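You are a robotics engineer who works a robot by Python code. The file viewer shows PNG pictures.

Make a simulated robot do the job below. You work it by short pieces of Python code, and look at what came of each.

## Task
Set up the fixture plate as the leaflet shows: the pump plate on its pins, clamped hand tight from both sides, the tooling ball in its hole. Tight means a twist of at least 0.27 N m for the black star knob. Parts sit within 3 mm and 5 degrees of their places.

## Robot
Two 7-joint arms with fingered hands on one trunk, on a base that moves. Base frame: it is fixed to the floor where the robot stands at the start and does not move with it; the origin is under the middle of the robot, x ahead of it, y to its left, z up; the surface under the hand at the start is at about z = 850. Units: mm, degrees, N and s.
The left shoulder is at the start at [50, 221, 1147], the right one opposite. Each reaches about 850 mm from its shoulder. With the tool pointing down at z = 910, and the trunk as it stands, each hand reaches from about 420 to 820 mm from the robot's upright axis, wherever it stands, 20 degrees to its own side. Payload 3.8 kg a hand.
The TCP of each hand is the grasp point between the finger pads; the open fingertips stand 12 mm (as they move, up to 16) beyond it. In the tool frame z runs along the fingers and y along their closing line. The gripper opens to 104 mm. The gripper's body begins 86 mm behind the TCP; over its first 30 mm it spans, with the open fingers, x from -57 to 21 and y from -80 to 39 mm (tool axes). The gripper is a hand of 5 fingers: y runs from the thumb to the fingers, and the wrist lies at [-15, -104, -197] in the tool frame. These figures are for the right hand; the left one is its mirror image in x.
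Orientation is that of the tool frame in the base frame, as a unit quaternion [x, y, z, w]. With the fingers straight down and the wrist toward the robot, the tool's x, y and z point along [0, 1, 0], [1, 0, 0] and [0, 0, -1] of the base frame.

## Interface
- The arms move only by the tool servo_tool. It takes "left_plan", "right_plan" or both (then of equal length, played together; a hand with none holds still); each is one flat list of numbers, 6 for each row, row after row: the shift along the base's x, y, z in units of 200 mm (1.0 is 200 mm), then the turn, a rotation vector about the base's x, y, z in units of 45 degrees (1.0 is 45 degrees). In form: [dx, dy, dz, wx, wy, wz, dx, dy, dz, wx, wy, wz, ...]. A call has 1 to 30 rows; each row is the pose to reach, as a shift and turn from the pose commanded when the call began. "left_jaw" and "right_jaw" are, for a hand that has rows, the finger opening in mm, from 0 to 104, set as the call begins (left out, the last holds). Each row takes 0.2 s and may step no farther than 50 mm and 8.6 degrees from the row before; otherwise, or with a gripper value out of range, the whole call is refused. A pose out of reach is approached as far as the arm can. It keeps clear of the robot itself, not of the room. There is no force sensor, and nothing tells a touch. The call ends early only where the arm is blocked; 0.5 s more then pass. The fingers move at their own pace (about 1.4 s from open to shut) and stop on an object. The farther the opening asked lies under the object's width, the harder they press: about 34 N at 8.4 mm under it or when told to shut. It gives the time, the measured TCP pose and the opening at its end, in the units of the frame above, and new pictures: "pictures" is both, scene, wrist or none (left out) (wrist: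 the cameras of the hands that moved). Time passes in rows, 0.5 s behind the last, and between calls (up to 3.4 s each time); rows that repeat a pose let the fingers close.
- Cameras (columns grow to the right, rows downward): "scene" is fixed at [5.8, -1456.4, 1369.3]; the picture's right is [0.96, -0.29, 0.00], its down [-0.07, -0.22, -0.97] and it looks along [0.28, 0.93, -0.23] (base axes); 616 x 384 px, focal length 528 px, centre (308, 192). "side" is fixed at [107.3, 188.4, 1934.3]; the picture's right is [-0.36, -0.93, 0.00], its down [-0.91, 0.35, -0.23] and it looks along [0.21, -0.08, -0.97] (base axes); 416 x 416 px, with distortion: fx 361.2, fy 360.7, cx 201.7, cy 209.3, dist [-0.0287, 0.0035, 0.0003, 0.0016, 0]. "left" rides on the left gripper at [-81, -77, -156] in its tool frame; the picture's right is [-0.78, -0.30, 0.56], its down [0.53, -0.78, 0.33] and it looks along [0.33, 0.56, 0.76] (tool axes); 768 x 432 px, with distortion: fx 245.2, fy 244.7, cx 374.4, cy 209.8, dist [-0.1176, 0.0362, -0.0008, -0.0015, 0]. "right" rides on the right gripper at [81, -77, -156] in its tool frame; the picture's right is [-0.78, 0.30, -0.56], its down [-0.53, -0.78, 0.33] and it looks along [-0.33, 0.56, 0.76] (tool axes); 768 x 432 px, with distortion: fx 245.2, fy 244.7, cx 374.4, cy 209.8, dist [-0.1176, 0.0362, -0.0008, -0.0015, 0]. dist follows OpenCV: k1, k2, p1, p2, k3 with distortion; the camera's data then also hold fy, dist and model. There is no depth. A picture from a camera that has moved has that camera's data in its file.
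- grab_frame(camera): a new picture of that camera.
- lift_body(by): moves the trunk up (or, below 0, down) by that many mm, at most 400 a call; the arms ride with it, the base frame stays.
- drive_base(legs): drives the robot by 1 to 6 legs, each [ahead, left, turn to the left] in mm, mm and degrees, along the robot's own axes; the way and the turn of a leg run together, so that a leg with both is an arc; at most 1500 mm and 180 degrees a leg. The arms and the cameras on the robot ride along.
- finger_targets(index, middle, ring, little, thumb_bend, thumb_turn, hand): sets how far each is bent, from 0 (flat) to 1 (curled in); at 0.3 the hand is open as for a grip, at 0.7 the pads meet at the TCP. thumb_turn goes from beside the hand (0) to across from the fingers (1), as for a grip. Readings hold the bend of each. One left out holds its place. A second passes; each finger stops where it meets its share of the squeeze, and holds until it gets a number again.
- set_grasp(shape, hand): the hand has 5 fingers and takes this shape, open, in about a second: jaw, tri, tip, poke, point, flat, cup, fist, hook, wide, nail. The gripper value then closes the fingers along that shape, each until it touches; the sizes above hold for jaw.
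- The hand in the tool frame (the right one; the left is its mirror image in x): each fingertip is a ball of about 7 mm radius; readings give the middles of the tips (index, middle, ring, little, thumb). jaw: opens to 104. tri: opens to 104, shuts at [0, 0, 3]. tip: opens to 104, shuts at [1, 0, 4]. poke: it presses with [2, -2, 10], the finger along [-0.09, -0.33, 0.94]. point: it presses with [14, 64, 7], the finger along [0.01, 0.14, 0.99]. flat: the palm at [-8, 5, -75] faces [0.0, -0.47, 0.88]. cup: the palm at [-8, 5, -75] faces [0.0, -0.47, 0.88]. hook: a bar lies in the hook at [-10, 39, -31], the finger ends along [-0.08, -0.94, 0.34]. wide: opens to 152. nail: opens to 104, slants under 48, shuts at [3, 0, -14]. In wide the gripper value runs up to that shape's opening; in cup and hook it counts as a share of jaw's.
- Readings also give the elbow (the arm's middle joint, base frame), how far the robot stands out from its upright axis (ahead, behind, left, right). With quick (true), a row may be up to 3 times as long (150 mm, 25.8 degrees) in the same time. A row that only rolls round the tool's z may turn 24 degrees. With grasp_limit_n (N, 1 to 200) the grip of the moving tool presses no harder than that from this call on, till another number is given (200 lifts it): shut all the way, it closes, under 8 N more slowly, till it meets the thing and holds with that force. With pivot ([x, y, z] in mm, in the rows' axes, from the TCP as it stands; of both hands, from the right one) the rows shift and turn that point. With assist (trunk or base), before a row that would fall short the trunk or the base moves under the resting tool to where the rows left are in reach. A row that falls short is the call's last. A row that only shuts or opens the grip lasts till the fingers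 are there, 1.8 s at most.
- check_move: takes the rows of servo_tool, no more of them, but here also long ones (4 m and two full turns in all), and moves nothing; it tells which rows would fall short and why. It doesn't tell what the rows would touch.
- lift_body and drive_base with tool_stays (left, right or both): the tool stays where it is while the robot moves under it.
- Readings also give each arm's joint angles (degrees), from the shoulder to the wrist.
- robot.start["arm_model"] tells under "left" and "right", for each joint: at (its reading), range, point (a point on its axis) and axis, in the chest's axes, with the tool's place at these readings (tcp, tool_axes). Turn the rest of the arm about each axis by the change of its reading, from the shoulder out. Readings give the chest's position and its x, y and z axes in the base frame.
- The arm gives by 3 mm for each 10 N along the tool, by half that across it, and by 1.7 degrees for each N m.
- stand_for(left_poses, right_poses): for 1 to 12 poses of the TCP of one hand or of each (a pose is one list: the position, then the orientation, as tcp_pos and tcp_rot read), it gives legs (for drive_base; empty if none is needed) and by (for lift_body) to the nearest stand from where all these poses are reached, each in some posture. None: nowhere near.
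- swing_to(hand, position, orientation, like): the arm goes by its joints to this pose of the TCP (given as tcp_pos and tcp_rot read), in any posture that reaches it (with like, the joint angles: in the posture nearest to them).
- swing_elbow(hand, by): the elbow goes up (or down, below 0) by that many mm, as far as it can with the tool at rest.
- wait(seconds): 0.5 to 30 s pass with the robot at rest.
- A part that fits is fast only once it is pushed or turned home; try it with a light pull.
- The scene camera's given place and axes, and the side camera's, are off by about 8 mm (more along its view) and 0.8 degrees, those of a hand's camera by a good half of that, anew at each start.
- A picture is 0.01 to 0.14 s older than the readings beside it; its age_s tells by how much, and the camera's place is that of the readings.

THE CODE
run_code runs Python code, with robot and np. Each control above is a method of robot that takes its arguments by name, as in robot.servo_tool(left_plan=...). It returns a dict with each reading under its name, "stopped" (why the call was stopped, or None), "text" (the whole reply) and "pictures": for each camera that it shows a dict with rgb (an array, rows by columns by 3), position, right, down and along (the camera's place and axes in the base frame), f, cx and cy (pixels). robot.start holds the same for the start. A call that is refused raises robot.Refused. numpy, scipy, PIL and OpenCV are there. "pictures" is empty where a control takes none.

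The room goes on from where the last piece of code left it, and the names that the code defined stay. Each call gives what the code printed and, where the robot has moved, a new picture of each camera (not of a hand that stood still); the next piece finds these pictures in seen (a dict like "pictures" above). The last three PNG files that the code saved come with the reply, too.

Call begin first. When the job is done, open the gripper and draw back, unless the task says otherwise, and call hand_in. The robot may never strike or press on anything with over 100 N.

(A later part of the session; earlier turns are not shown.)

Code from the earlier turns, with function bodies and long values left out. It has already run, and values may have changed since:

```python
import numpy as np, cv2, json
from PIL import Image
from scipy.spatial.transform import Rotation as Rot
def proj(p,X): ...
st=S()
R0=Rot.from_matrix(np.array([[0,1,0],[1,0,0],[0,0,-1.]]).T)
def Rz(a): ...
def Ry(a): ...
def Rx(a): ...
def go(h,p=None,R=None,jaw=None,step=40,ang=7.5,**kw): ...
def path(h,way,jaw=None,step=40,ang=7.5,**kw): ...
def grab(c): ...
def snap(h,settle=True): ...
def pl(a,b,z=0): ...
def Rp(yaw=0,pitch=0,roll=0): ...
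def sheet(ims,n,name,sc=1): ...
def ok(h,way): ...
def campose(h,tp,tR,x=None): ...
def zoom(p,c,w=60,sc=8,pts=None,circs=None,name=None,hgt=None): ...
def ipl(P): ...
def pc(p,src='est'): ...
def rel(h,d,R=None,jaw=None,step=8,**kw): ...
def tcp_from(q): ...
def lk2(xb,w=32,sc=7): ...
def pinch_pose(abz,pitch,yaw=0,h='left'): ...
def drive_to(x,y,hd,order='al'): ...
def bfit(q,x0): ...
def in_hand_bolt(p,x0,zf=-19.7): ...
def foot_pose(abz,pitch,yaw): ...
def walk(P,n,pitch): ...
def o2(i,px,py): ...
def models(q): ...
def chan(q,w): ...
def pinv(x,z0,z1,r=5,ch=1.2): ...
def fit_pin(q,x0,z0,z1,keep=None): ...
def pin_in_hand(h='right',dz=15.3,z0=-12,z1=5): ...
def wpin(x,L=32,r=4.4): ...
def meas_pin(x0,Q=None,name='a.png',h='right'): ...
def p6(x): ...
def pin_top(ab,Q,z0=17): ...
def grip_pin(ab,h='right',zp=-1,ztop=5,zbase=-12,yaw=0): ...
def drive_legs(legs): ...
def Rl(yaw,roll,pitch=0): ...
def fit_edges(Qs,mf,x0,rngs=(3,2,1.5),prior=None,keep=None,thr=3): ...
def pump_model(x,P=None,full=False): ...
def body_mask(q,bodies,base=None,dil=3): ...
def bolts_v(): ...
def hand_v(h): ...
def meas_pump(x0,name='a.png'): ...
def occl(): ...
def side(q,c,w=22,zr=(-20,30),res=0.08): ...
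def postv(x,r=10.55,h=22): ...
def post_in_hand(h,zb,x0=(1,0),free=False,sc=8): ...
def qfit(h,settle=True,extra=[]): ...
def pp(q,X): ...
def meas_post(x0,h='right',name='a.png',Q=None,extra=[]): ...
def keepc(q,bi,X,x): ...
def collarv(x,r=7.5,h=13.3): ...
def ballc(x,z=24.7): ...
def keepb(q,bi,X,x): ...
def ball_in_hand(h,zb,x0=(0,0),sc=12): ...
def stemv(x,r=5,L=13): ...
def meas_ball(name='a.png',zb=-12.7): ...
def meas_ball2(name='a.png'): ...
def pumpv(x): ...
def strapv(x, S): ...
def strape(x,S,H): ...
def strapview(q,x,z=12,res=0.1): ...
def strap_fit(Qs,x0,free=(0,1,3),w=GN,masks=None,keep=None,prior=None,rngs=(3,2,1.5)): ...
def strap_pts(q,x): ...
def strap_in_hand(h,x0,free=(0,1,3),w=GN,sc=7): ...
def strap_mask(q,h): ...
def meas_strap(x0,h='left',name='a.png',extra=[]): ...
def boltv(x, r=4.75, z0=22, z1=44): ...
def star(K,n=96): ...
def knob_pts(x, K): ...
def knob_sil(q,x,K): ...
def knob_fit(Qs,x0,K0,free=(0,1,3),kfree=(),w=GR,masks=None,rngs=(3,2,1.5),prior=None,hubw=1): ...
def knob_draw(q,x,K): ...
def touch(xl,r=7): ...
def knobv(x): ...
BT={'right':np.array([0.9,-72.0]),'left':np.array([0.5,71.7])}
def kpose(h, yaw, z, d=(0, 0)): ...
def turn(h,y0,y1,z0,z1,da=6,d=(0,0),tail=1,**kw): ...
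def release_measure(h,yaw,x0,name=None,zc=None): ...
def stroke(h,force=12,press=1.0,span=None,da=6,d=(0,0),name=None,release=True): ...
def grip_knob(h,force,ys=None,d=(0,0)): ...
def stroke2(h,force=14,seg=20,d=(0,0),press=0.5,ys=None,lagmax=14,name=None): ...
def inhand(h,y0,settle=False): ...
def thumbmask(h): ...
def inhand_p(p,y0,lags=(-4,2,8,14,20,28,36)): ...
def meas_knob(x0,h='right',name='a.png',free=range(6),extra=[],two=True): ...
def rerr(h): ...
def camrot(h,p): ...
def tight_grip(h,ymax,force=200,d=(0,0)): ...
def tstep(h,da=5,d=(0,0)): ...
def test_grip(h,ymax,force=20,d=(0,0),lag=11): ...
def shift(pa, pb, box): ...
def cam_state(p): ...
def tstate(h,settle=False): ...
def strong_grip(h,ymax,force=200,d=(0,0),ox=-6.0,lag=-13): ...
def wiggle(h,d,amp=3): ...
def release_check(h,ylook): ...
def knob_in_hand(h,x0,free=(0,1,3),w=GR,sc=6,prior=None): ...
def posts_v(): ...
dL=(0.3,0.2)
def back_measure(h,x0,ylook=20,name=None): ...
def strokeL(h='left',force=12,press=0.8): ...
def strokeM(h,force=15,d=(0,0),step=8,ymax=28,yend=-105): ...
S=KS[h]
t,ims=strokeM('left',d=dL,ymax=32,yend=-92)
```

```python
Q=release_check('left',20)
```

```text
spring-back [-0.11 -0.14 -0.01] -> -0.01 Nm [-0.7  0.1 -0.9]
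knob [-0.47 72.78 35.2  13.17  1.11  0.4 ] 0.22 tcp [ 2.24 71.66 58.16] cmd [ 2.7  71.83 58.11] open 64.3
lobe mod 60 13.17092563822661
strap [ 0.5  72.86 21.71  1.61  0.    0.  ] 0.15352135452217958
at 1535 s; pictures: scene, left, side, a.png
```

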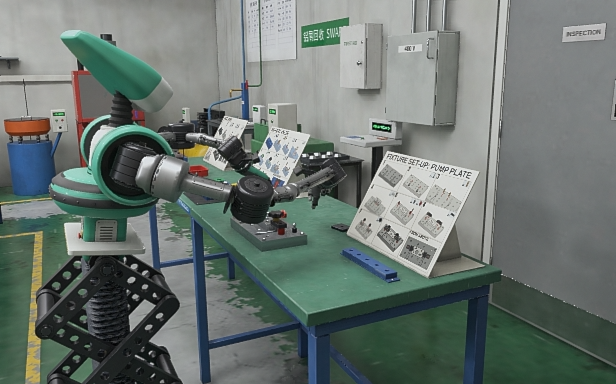

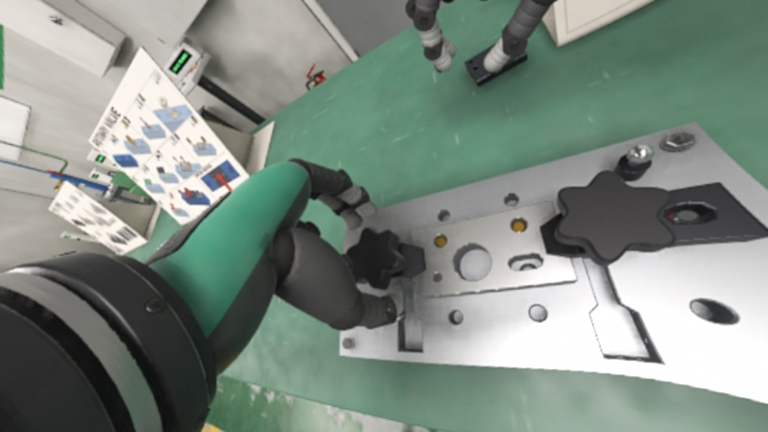

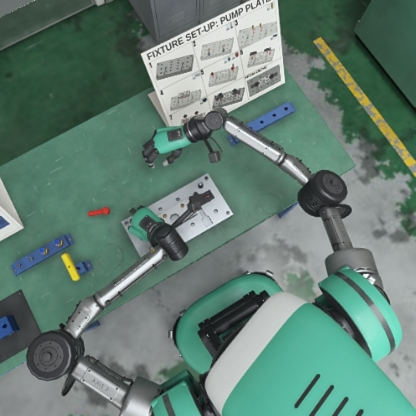

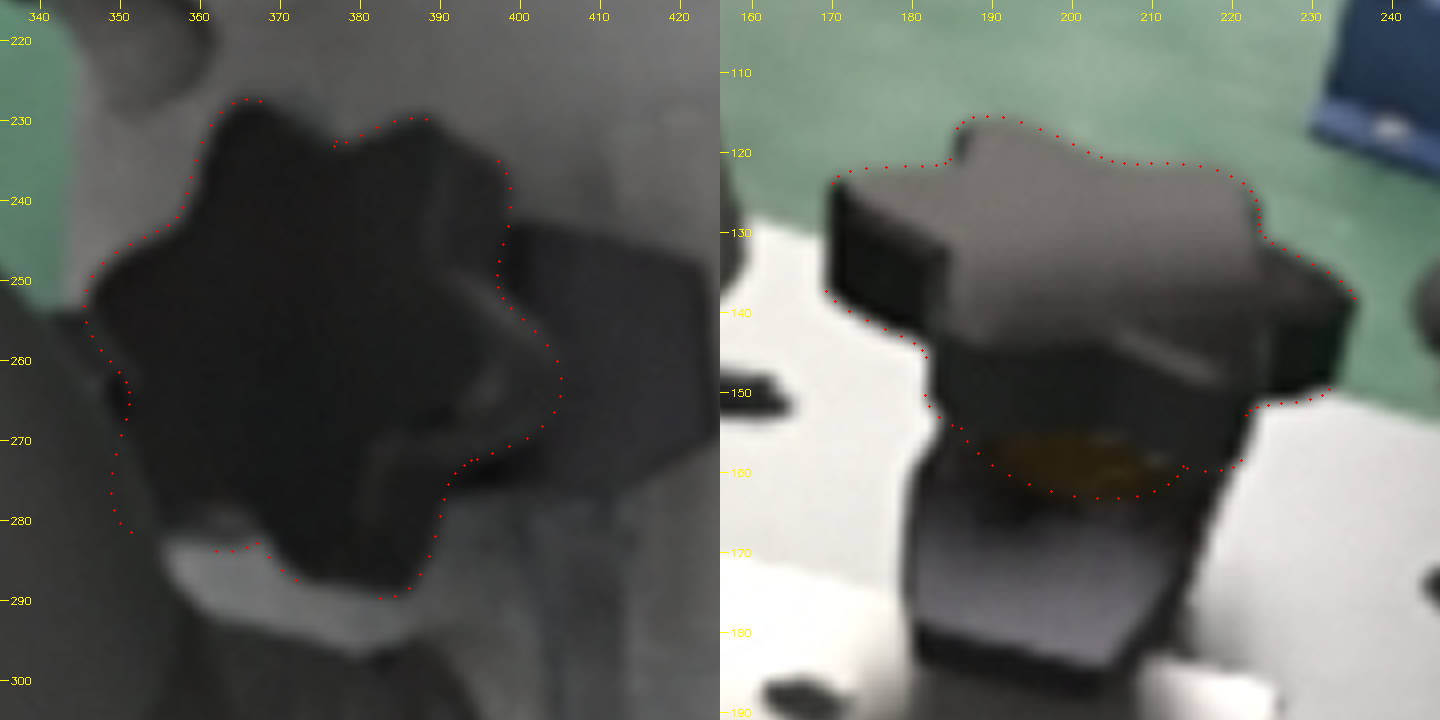

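```python
im,w0,y=strong_grip('left',35,d=dL)
for i in range(10):
    im,w,y=tstep('left',3 if i<2 else 1.5,dL)
    if w-max(w0,0)>0.9 or st.last['left_fingertips'][4][0]<-4.0: break
```

```text
yaw -3.8 knob 13.5 (0.7,71.0) lag -12.6 at [-1.3 -4.9] err [ 1.2 -1.8 -0.6] rot [ 0.52 -0.08  0.15] open 33.0 [ -9.3  23.5   8.4  22.7   0.8 -26.2]
yaw -3.8 knob 13.2 (1.6,71.2) lag -12.8 at [-0.  -4.5] err [ 0.7 -2.  -0.4] rot [ 0.65 -0.11  0.15] open 28.6 [-10.6  21.3  10.6  21.    1.2 -23.4]
yaw -6.8 knob 10.9 (2.6,70.7) lag -12.3 at [ 1.5 -5.4] err [ 0.2 -1.5 -0.3] rot [0.62 0.25 0.37] open 23.9 [ -9.2  22.8   9.7  17.3  -0.4 -22.8]
yaw -9.8 knob 10.5 (2.4,70.8) lag -9.8 at [ 1.9 -5.9] err [-0.5 -0.7 -0.3] rot [ 0.35 -0.04  0.53] open 23.9 [ -9.2  22.3   9.9  15.8  -1.8 -21.4]
yaw -11.3 knob 9.7 (2.7,70.7) lag -9.7 at [ 1.6 -6.1] err [-0.3 -0.9  0.4] rot [ 0.57 -0.08  1.08] open 23.1 [ -9.2  22.3  10.3  16.   -3.5 -22.5]
at 1544 s; pictures: scene, left, side
```

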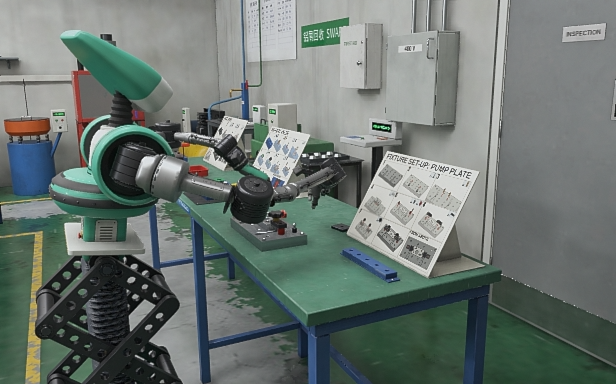

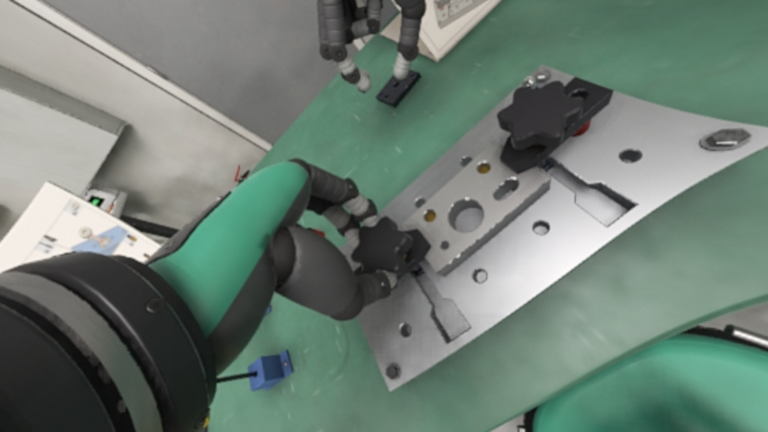

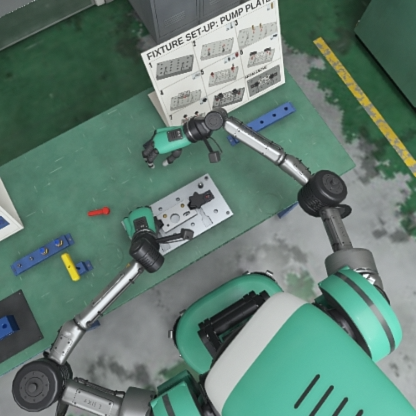

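```python
im,w,y=tstep('left',0.8,dL)
Q=release_check('left',20)
```

```text
yaw -12.1 knob 9.0 (2.2,70.7) lag -9.5 at [ 1.5 -6.6] err [ 0.  -0.2 -0.3] rot [0.48 0.02 0.9 ] open 22.8 [-10.9  21.8  10.3  16.   -3.5 -22.5]
spring-back [0.01 0.07 0.81] -> 0.48 Nm [ 0.2  1.1 -0. ]
knob [-1.09 72.36 35.48 13.86  1.88 -0.33] 0.24 tcp [ 3.61 72.15 56.79] cmd [ 2.7  71.83 58.  ] open 65.5
lobe mod 60 13.861310827317862
strap [ 0.41 72.37 22.06  1.21  0.    0.  ] 0.15250202925316675
at 1550 s; pictures: scene, left, side, a.png
```

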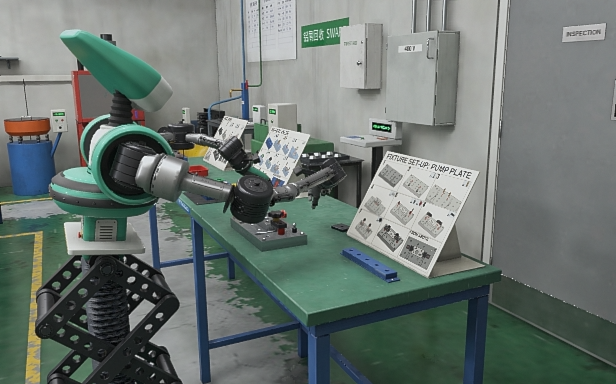

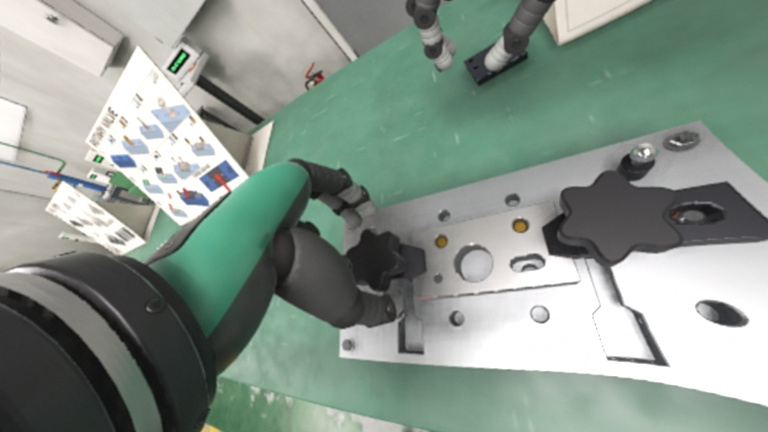

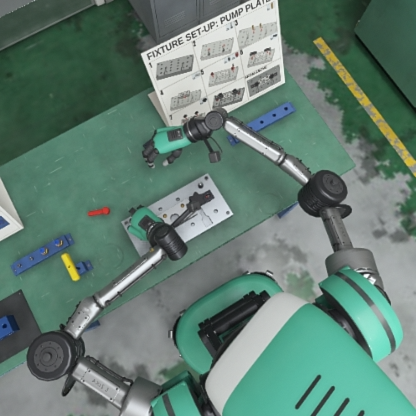

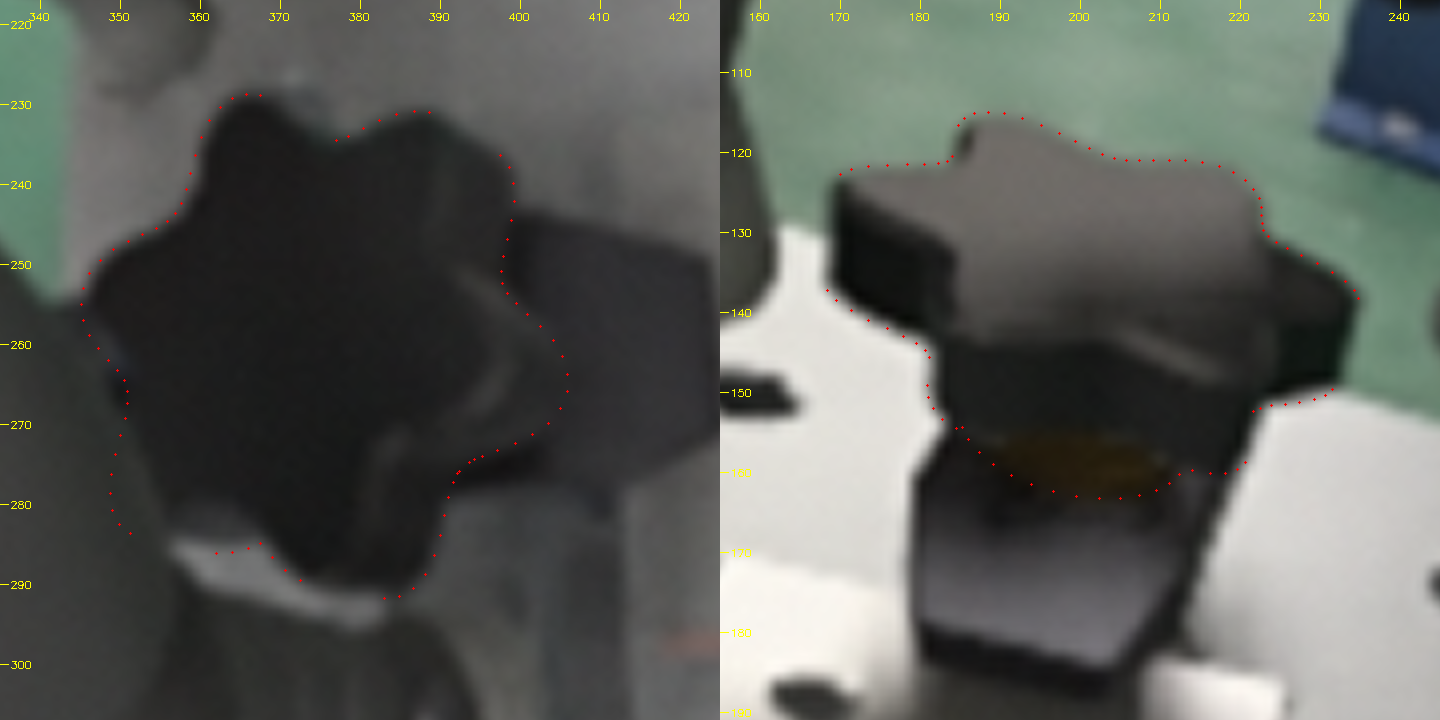

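```python
h='left'
rel(h,[0,0,70],step=8)
cL,RmL=campose('left',np.zeros(3),Rot.identity()); print(cL,RmL)
HP=np.array([[x,y,z] for x in(-24,58) for y in(-68,74) for z in(-129,11)]+[[15+dx,-104+dy,-197+dz] for dx,dy,dz in[(55,0,0),(-55,0,0),(0,55,0),(0,-55,0),(0,0,55),(0,0,-55)]])
def Rl(yaw,pitch,roll): return Rx(roll)*Ry(pitch)*Rz(yaw)*R0
cands=[]
cam=np.array([-105,72,34.5]); tgt=np.array([0,72,34.5])
for yaw in range(-60,100,15):
  for pitch in range(-90,31,15):
    for roll in range(-100,101,10):
        R=Rl(yaw,pitch,roll); t=cam-R.apply(cL); P=t+R.apply(HP)
        al=R.apply([.33,.56,.76]); ang=np.degrees(np.arccos(al[0]/np.linalg.norm(al)))
        if ang>38: continue
        if P[:8,2].min()<72 or P[8:,2].min()<45: continue
        cands.append((np.degrees((R*Rl(20,0,0).inv()).magnitude()),yaw,pitch,roll,ang,P[:8,2].min(),P[8:,2].min(),t.round()))
cands.sort(key=lambda c:c[0])
for c in cands[:25]: print(c[0].round(),c[1:4],np.round(c[4:7]),c[7])
print(st.last['left_joint angles'],st.last['left_elbow'])
print([(j['range']) for j in robot.start['arm_model']['left']['joints']] if 'joints' in robot.start['arm_model']['left'] else robot.start['arm_model']['left'])
```

```text
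left t=1552 pos [ 333.5  249.5 1008.7] err [ 1.   0.7 -1.1] rot err [-0.3 -0.1 -0.1] open 65.4 stopped None
[ -77.63  -76.01 -153.79] [[-0.79 -0.3   0.54]
 [ 0.53 -0.78  0.34]
 [ 0.32  0.55  0.77]]
99.0 (15, -60, 80) [28. 72. 61.] [ 55. 119. 122.]
100.0 (0, -30, 90) [30. 88. 72.] [ 38. 167. 112.]
100.0 (15, -45, 90) [31. 88. 64.] [ 41. 143. 129.]
100.0 (30, -60, 90) [35. 85. 53.] [ 42. 126. 140.]
100.0 (30, -75, 80) [35. 73. 48.] [ 51. 104. 136.]
107.0 (0, -60, 80) [20. 74. 71.] [ 66.  96. 109.]
107.0 (0, -45, 90) [21. 88. 72.] [ 57. 127. 112.]
107.0 (15, -60, 90) [28. 88. 64.] [ 55. 103. 129.]
107.0 (30, -75, 90) [35. 85. 53.] [ 51.  86. 140.]
108.0 (15, -75, 80) [32. 79. 59.] [ 57.  77. 130.]
108.0 (30, -60, 100) [35. 89. 56.] [ 42. 106. 147.]
109.0 (15, -45, 100) [31. 91. 62.] [ 41. 126. 140.]
109.0 (0, -75, 70) [28. 73. 64.] [ 63.  67. 119.]
110.0 (0, -30, 100) [30. 78. 67.] [ 38. 152. 127.]
113.0 (30, -75, 100) [35. 89. 58.] [ 51.  67. 141.]
114.0 (0, -60, 90) [20. 88. 72.] [ 66.  83. 112.]
114.0 (15, -75, 90) [32. 88. 64.] [ 57.  60. 129.]
115.0 (15, -60, 100) [28. 91. 65.] [ 55.  86. 133.]
116.0 (0, -75, 80) [28. 81. 69.] [ 63.  52. 117.]
118.0 (-15, -75, 70) [26. 74. 74.] [ 68.  43. 104.]
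121.0 (15, -75, 100) [32. 90. 67.] [ 57.  44. 126.]
123.0 (0, -75, 90) [28. 88. 72.] [ 63.  38. 112.]
[103.7, 37.2, -85.9, 117.4, 60.7, -99.7, 95.8] [99.4, 510.9, 1174.3]
{'at': [89.56, 49.53, -39.27, 124.34, 72.61, -115.17, 58.11], 'range': [[-66.0, 170.0], [-23.0, 147.0], [-147.0, 147.0], [2.0, 144.0], [-164.0, 164.0], [-115.0, 115.0], [-172.0, 172.0]], 'point': [[39.7, 152.1, 0.2], [39.7, 221.1, 0.2], [96.5, 287.7, -0.2], [243.6, 431.1, 21.6], [271.4, 362.2, 101.4], [279.5, 190.8, 243.9], [318.5, 190.8, 205.1]], 'axis': [[0.0, -1.0, 0.0], [0.0075, 0.0, 1.0], [-0.649, -0.7607, 0.0049], [0.5841, -0.5024, -0.6374], [-0.0363, 0.7684, -0.6389], [-0.5992, -0.5284, -0.6014], [-0.7084, 0.0, 0.7058]], 'slides': [False, False, False, False, False, False, False], 'tcp': [410.7, 175.8, 63.3], 'tool_axes': [[-0.0001, 1.0, -0.0001], [0.99, 0.0001, 0.141], [0.141, -0.0001, -0.99]]}
at 1552 s; pictures: scene, left, side
```

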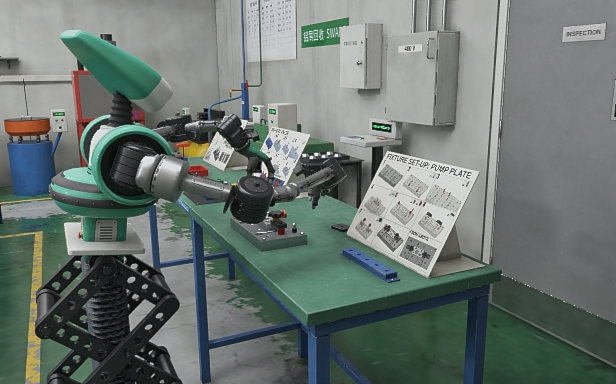

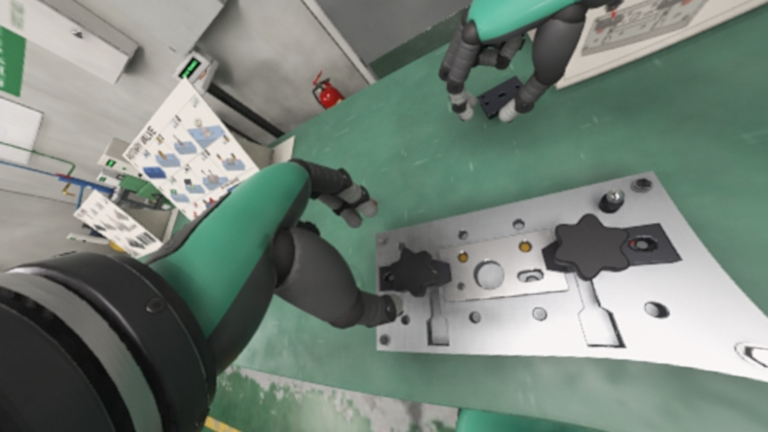

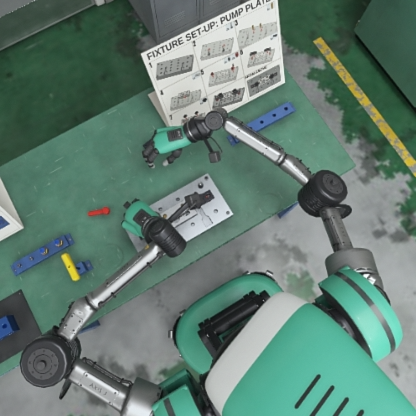

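```python
Rr=st.cmd['right'][1]
way=[(pl(130,-40,170),Rr),(pl(40,-260,190),Rp(20,0,10))]
if ok('right',way): path('right',way,step=30)
def campo(cam,ypr):
    R=Rl(*ypr); return pl(*(np.array(cam,float)-R.apply(cL))),Rp(*ypr)
for ypr in[(0,-30,90),(0,-45,90),(15,-45,90),(0,-60,80),(15,-60,90)]:
    way=[(pl(0,72,220),Rp(20)),campo([-105,72,150],ypr),campo([-105,72,34.5],ypr),campo([-105,-72,34.5],ypr)]
    print(ypr,ok('left',way))
```

```text
right t=1555 pos [ 426.2  -73.  1069.4] err [ 1.3 -0.9 -2.4] rot err [-0.1  0.1 -0.1] open 26.4 stopped None
(0, -30, 90) True
(0, -45, 90) True
(15, -45, 90) True
(0, -60, 80) True
(15, -60, 90) True
at 1555 s; pictures: scene, right, side
```

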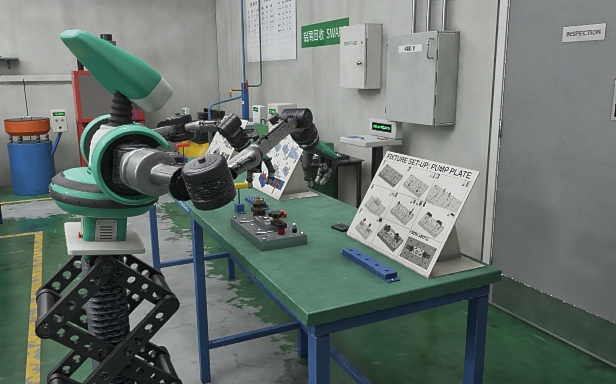

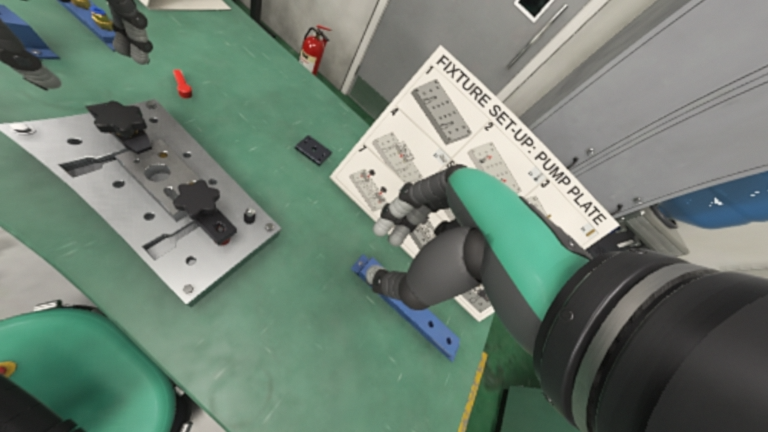

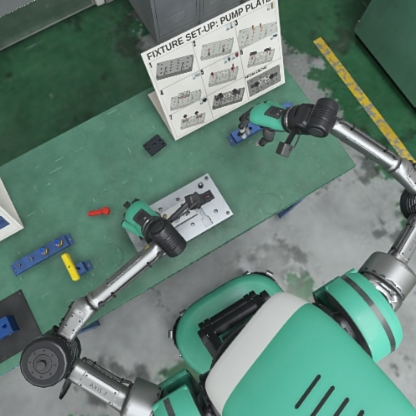

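```python
ypr=(0,-45,90)
way=[(pl(0,72,230),Rp(20)),campo([-115,72,130],ypr)]
path('left',way,step=25,ang=7)
print(ipl(np.array(st.last['left_elbow'])),st.last['left_joint angles'])
q=pc(snap('left')); print(q['position'])
```

```text
left t=1560 pos [ 367.2  311.7 1088.9] err [-0.2  1.  -0.5] rot err [-0.   0.1 -0.1] open 65.4 stopped None
[-207.6   316.7   429.93] [137.8, 23.9, -134.0, 131.6, 19.4, -94.0, 40.6]
[-115.34   73.05  130.21]
at 1560 s; pictures: scene, left, side
```

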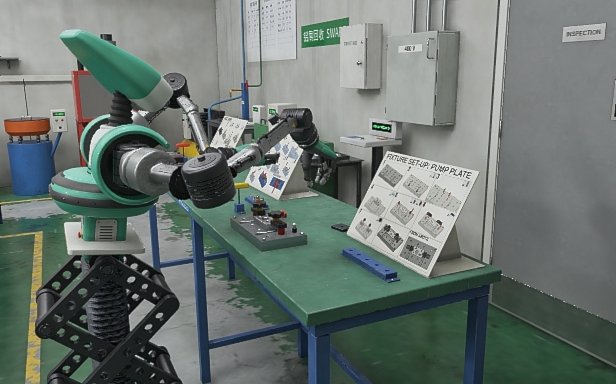

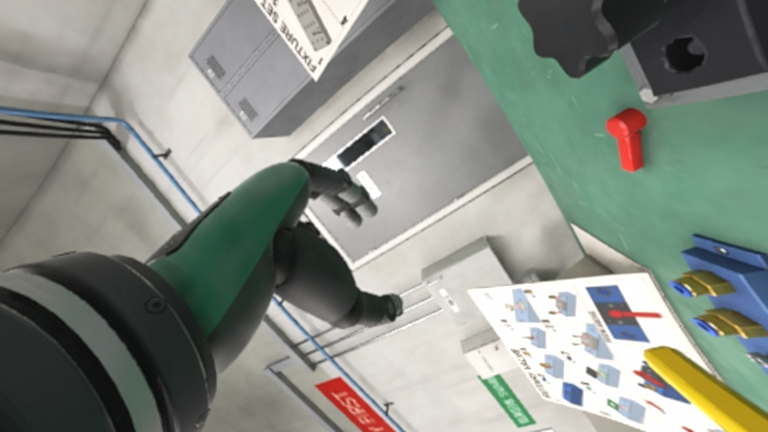

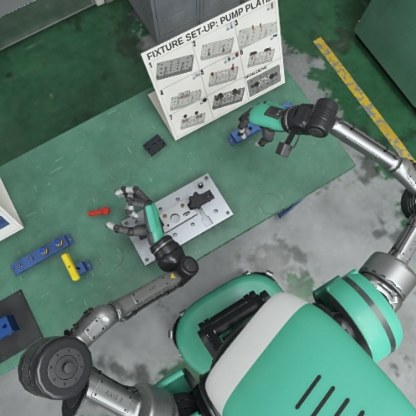

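```python
go('left',*campo([-115,72,60],ypr),step=10)
p=snap('left'); q=pc(p); print(q['position'],ipl(np.array(st.last['left_elbow'])))
s=grab('scene'); zoom(s,(235,200),60,6,name='b.png')
def rect(q,tgt,w=45,hh=30,sc=14):
    # upright view of the plane a=const through tgt
    B,Z=np.meshgrid(np.linspace(w,-w,2*w*sc),np.linspace(hh,-hh,2*hh*sc))
    P=np.c_[np.full(B.size,tgt[0]),tgt[1]+B.ravel(),tgt[2]+Z.ravel()]
    u=proj(q,P).astype(np.float32).reshape(B.shape+(2,))
    return cv2.remap(q['rgb'],u[...,0],u[...,1],cv2.INTER_CUBIC)
Image.fromarray(rect(q,[0,72,34],w=50,hh=35,sc=10)).save('a.png')
```

```text
left t=1562 pos [ 366.1  310.1 1020. ] err [-1.3 -0.6  0.6] rot err [-0.3  0.  -0. ] open 65.4 stopped None
[-116.18   71.87   61.07] [-177.55  292.42  389.13]
at 1562 s; pictures: scene, left, side, b.png, a.png
```

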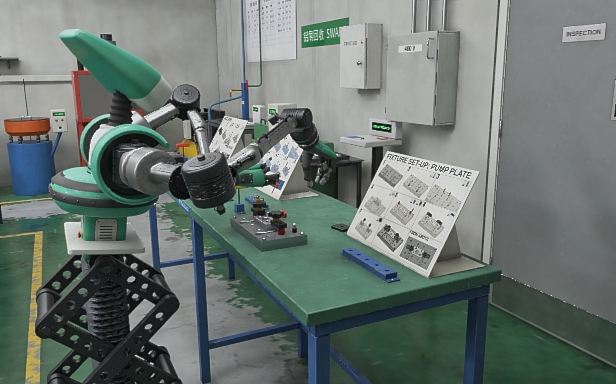

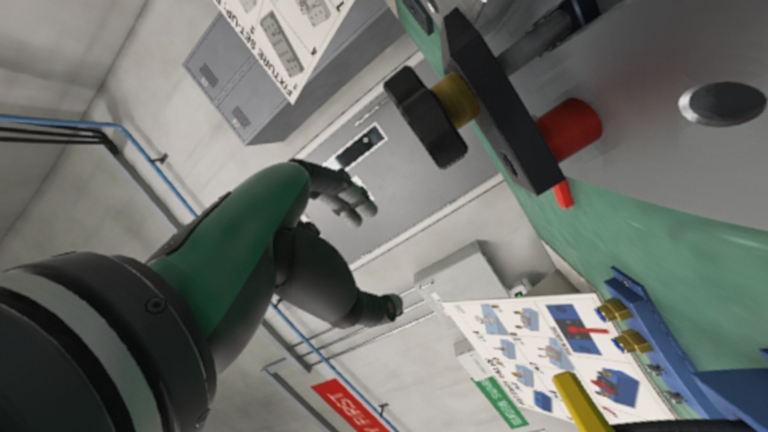

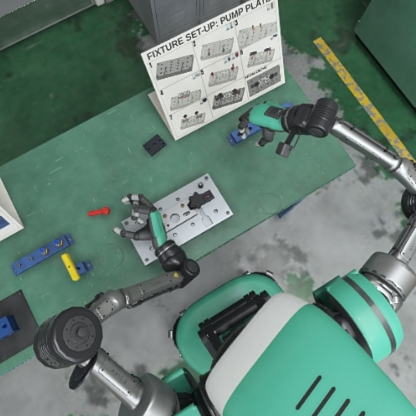

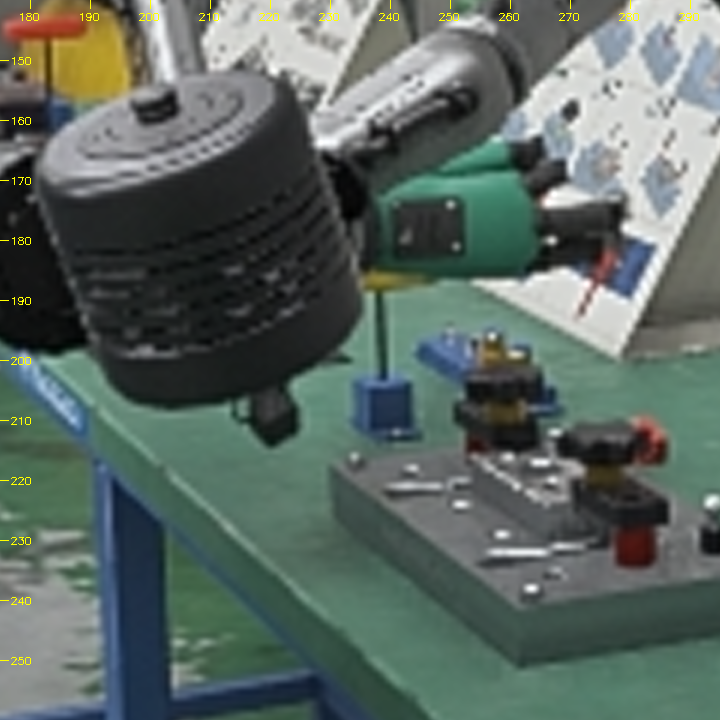

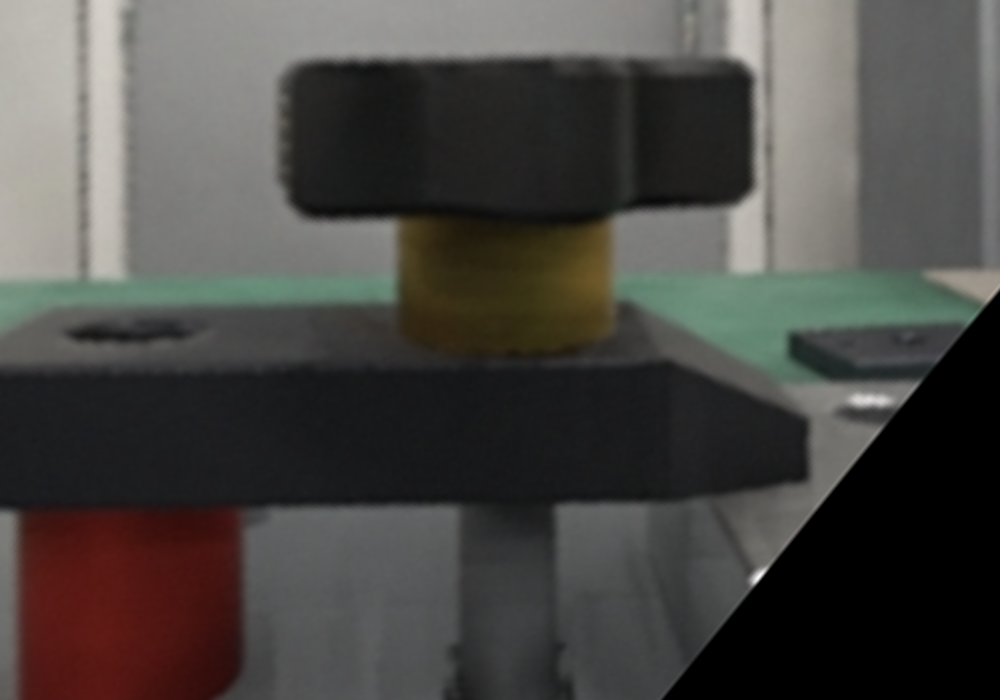

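```python
def side_scan(b,zs=(37,35.3,33.6),name='a.png'):
    ims=[];Qs=[]
    for z in zs:
        go('left',*campo([-112,b,z],ypr),step=8,quiet=True)
        q=pc(snap('left')); print(q['position']); Qs.append(q)
        ims.append(rect(q,[0,b,38],w=45,hh=14,sc=14))
    sheet(ims,1,name); return Qs
QL=side_scan(72.5)
Image.fromarray(rect(QL[1],[0,72.5,34],w=55,hh=36,sc=10)).save('b.png')
```

```text
[-112.56   72.66   38.24]
[-112.04   71.99   35.75]
[-111.82   72.13   33.82]
at 1566 s; pictures: scene, left, side, a.png, b.png
```

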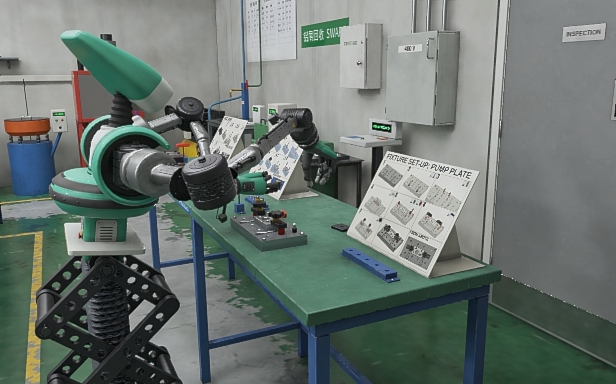

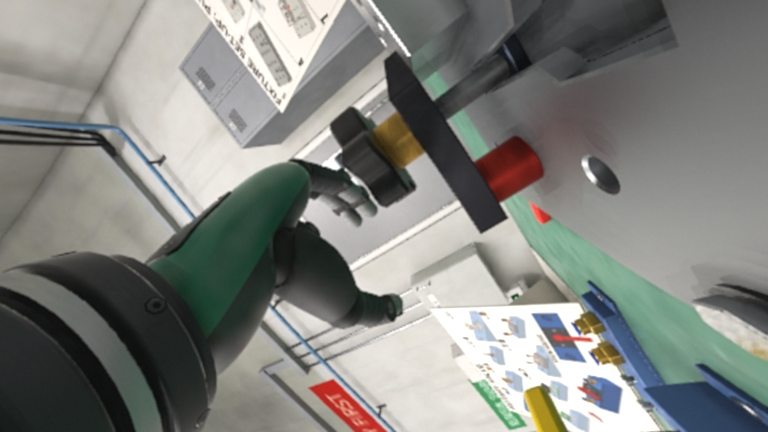

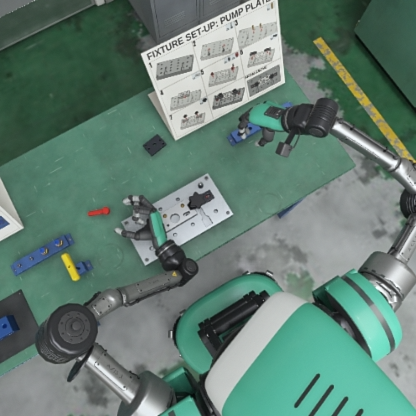

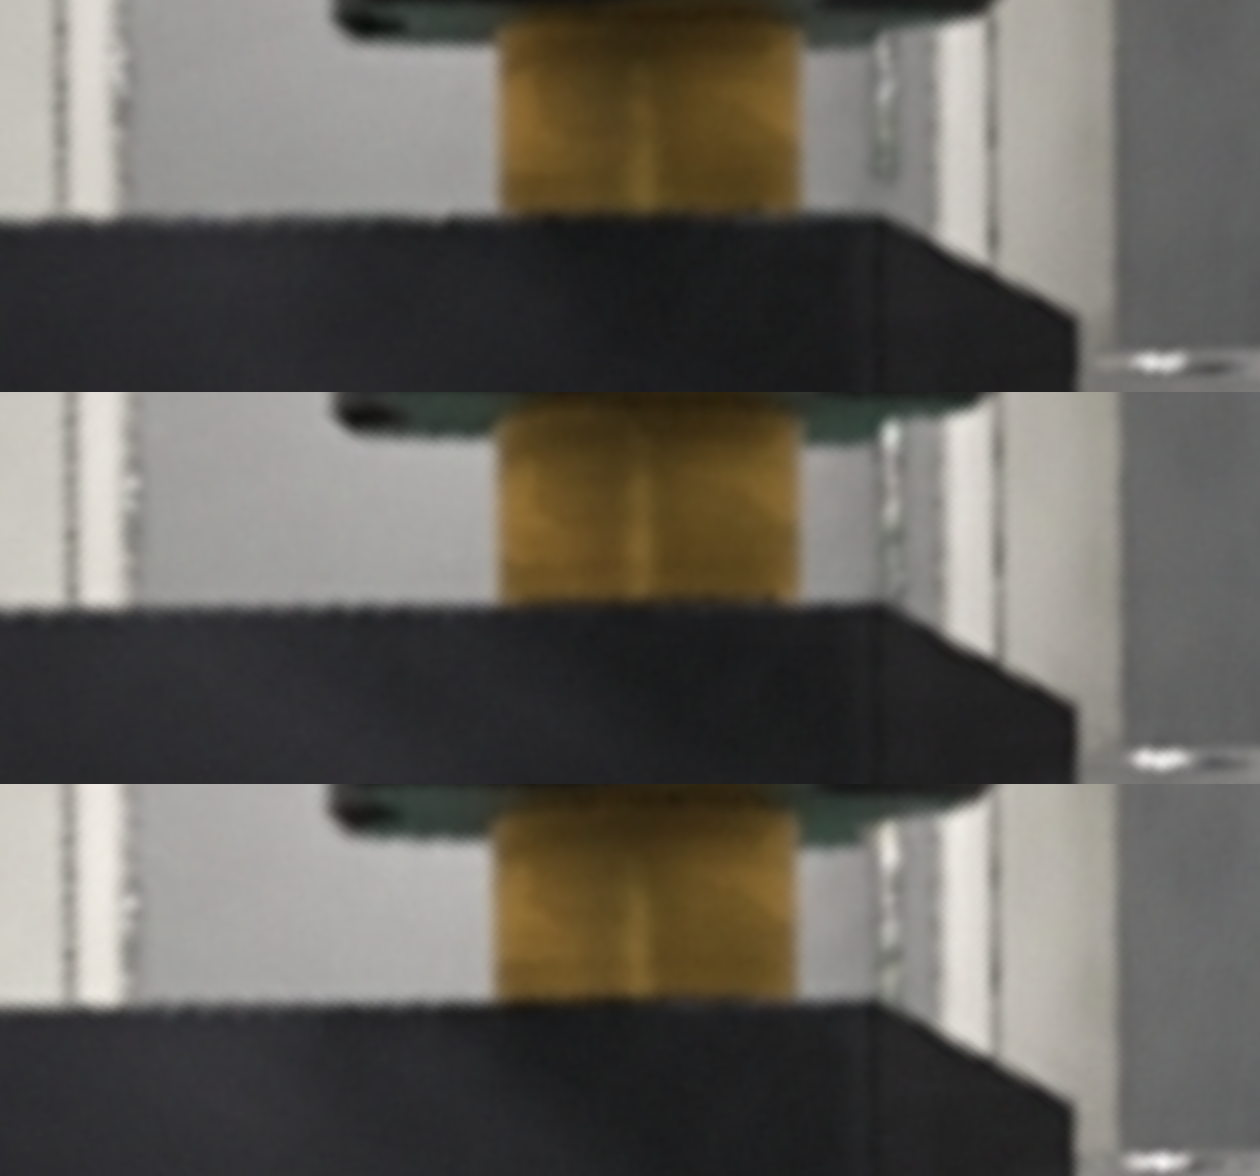

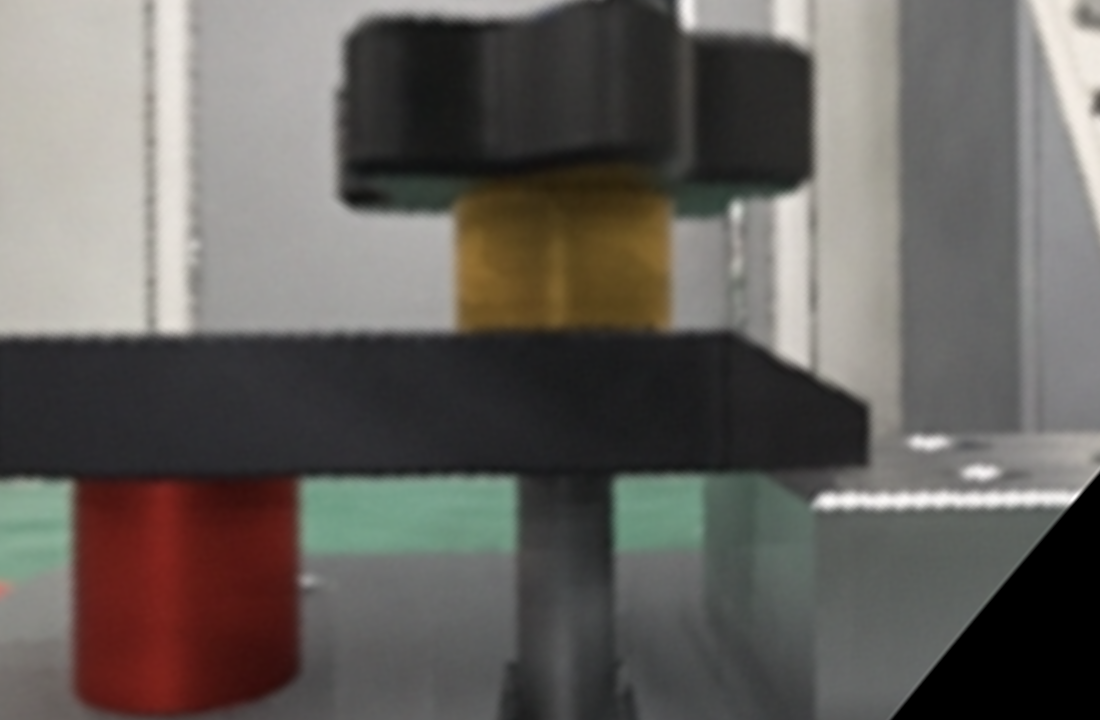

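```python
path('left',[campo([-115,72.5,50],ypr),campo([-115,-72.5,50],ypr)],step=15)
QR=side_scan(-72.5)
sheet([rect(QL[1],[0,72.5,34],w=55,hh=36,sc=9),rect(QR[1],[0,-72.5,34],w=55,hh=36,sc=9)],2,'b.png')
```

```text
left t=1570 pos [ 391.1  168.4 1010.6] err [-0.5  0.2  1.2] rot err [-0.2  0.1  0.1] open 65.4 stopped None
[-111.92  -73.62   38.57]
[-112.26  -72.41   36.25]
[-112.42  -72.89   34.22]
at 1573 s; pictures: scene, left, side, a.png, b.png
```

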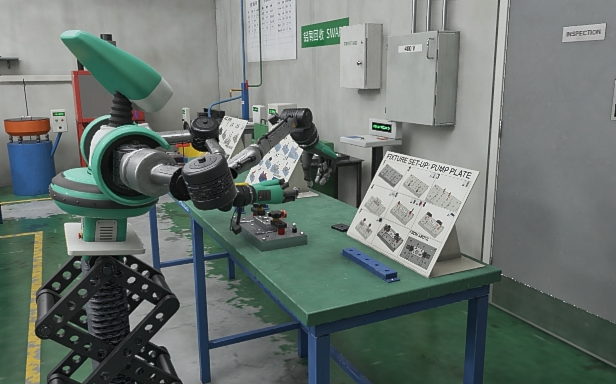

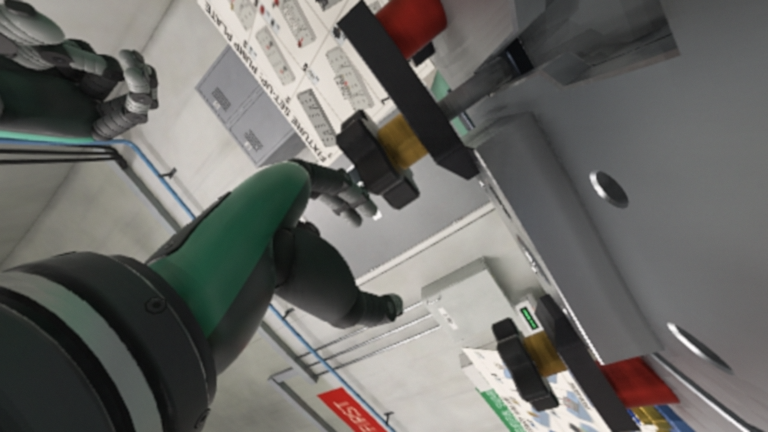

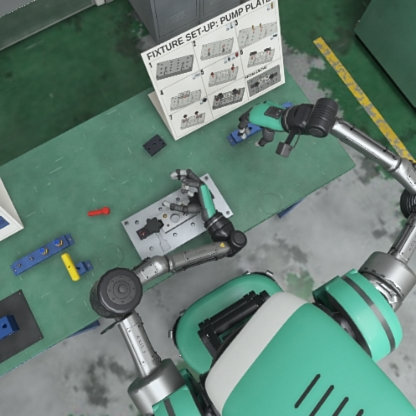

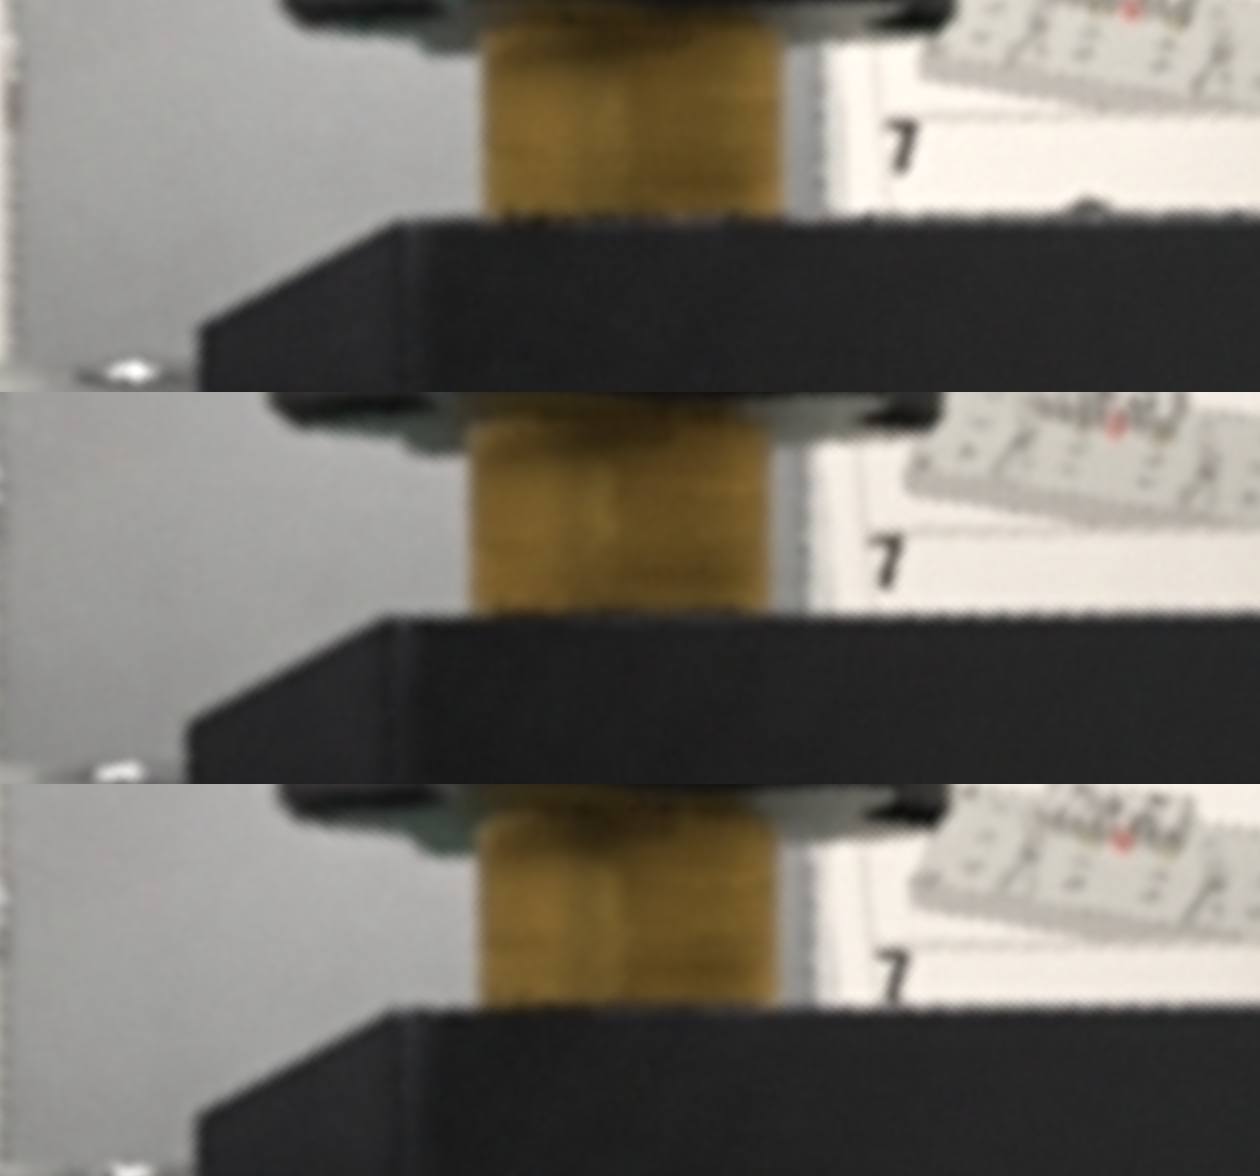

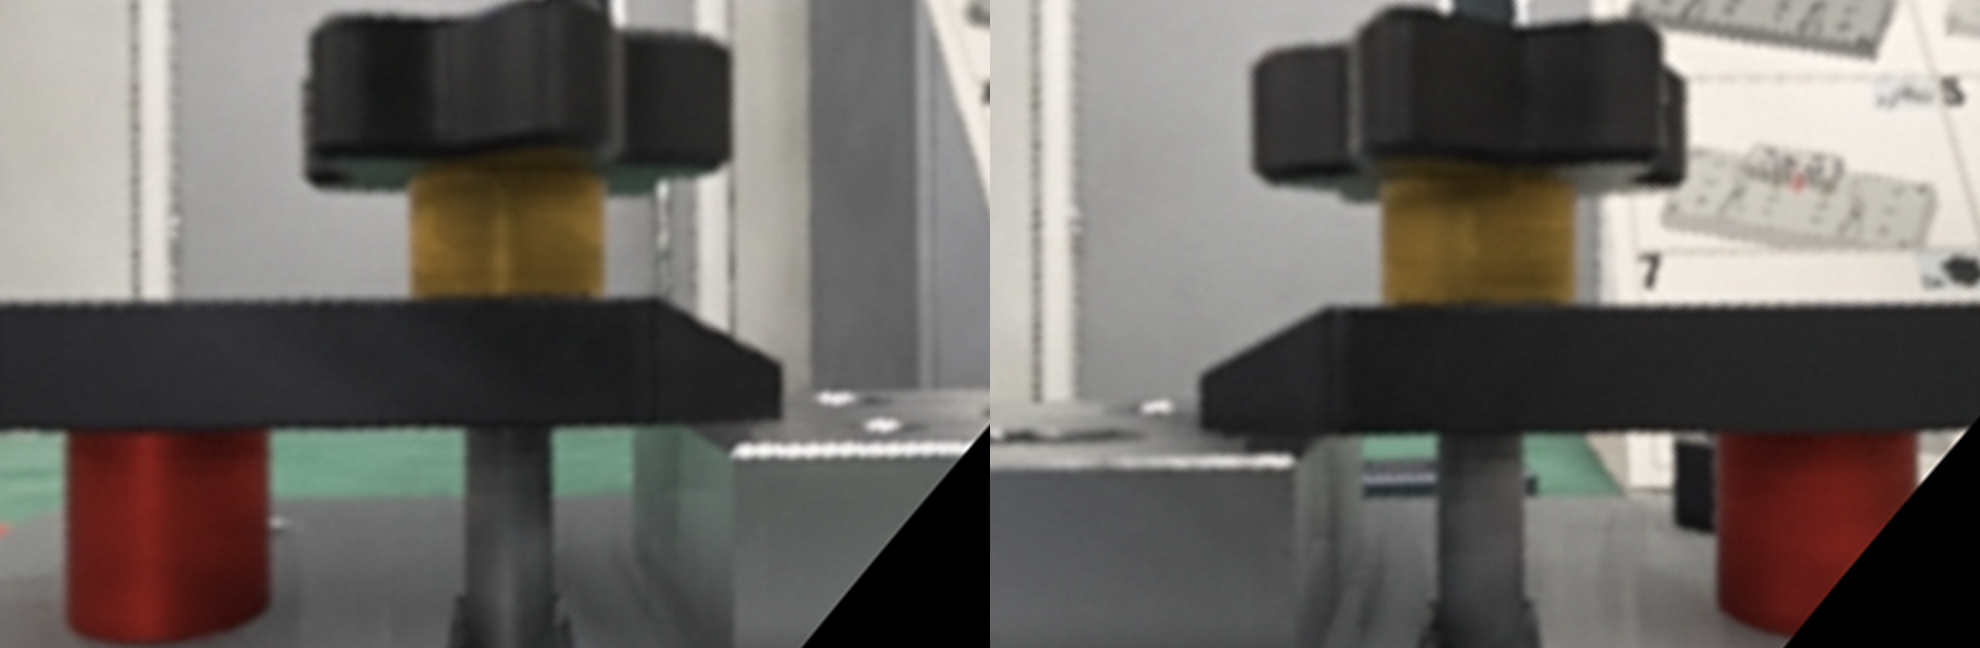

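```python
def gam(im,g=0.55): return (255*(im/255.)**g).astype(np.uint8)
sheet([gam(rect(QL[0],[0,72.5,2],w=22,hh=22,sc=18)),gam(rect(QR[0],[0,-72.5,2],w=22,hh=22,sc=18))],2,'a.png')
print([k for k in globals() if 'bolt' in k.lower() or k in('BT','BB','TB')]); print(BT)
```

```text
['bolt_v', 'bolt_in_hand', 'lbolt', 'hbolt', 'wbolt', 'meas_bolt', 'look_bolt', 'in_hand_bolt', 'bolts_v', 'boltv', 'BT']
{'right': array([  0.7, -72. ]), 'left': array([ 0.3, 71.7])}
at 1573 s; pictures: a.png
```

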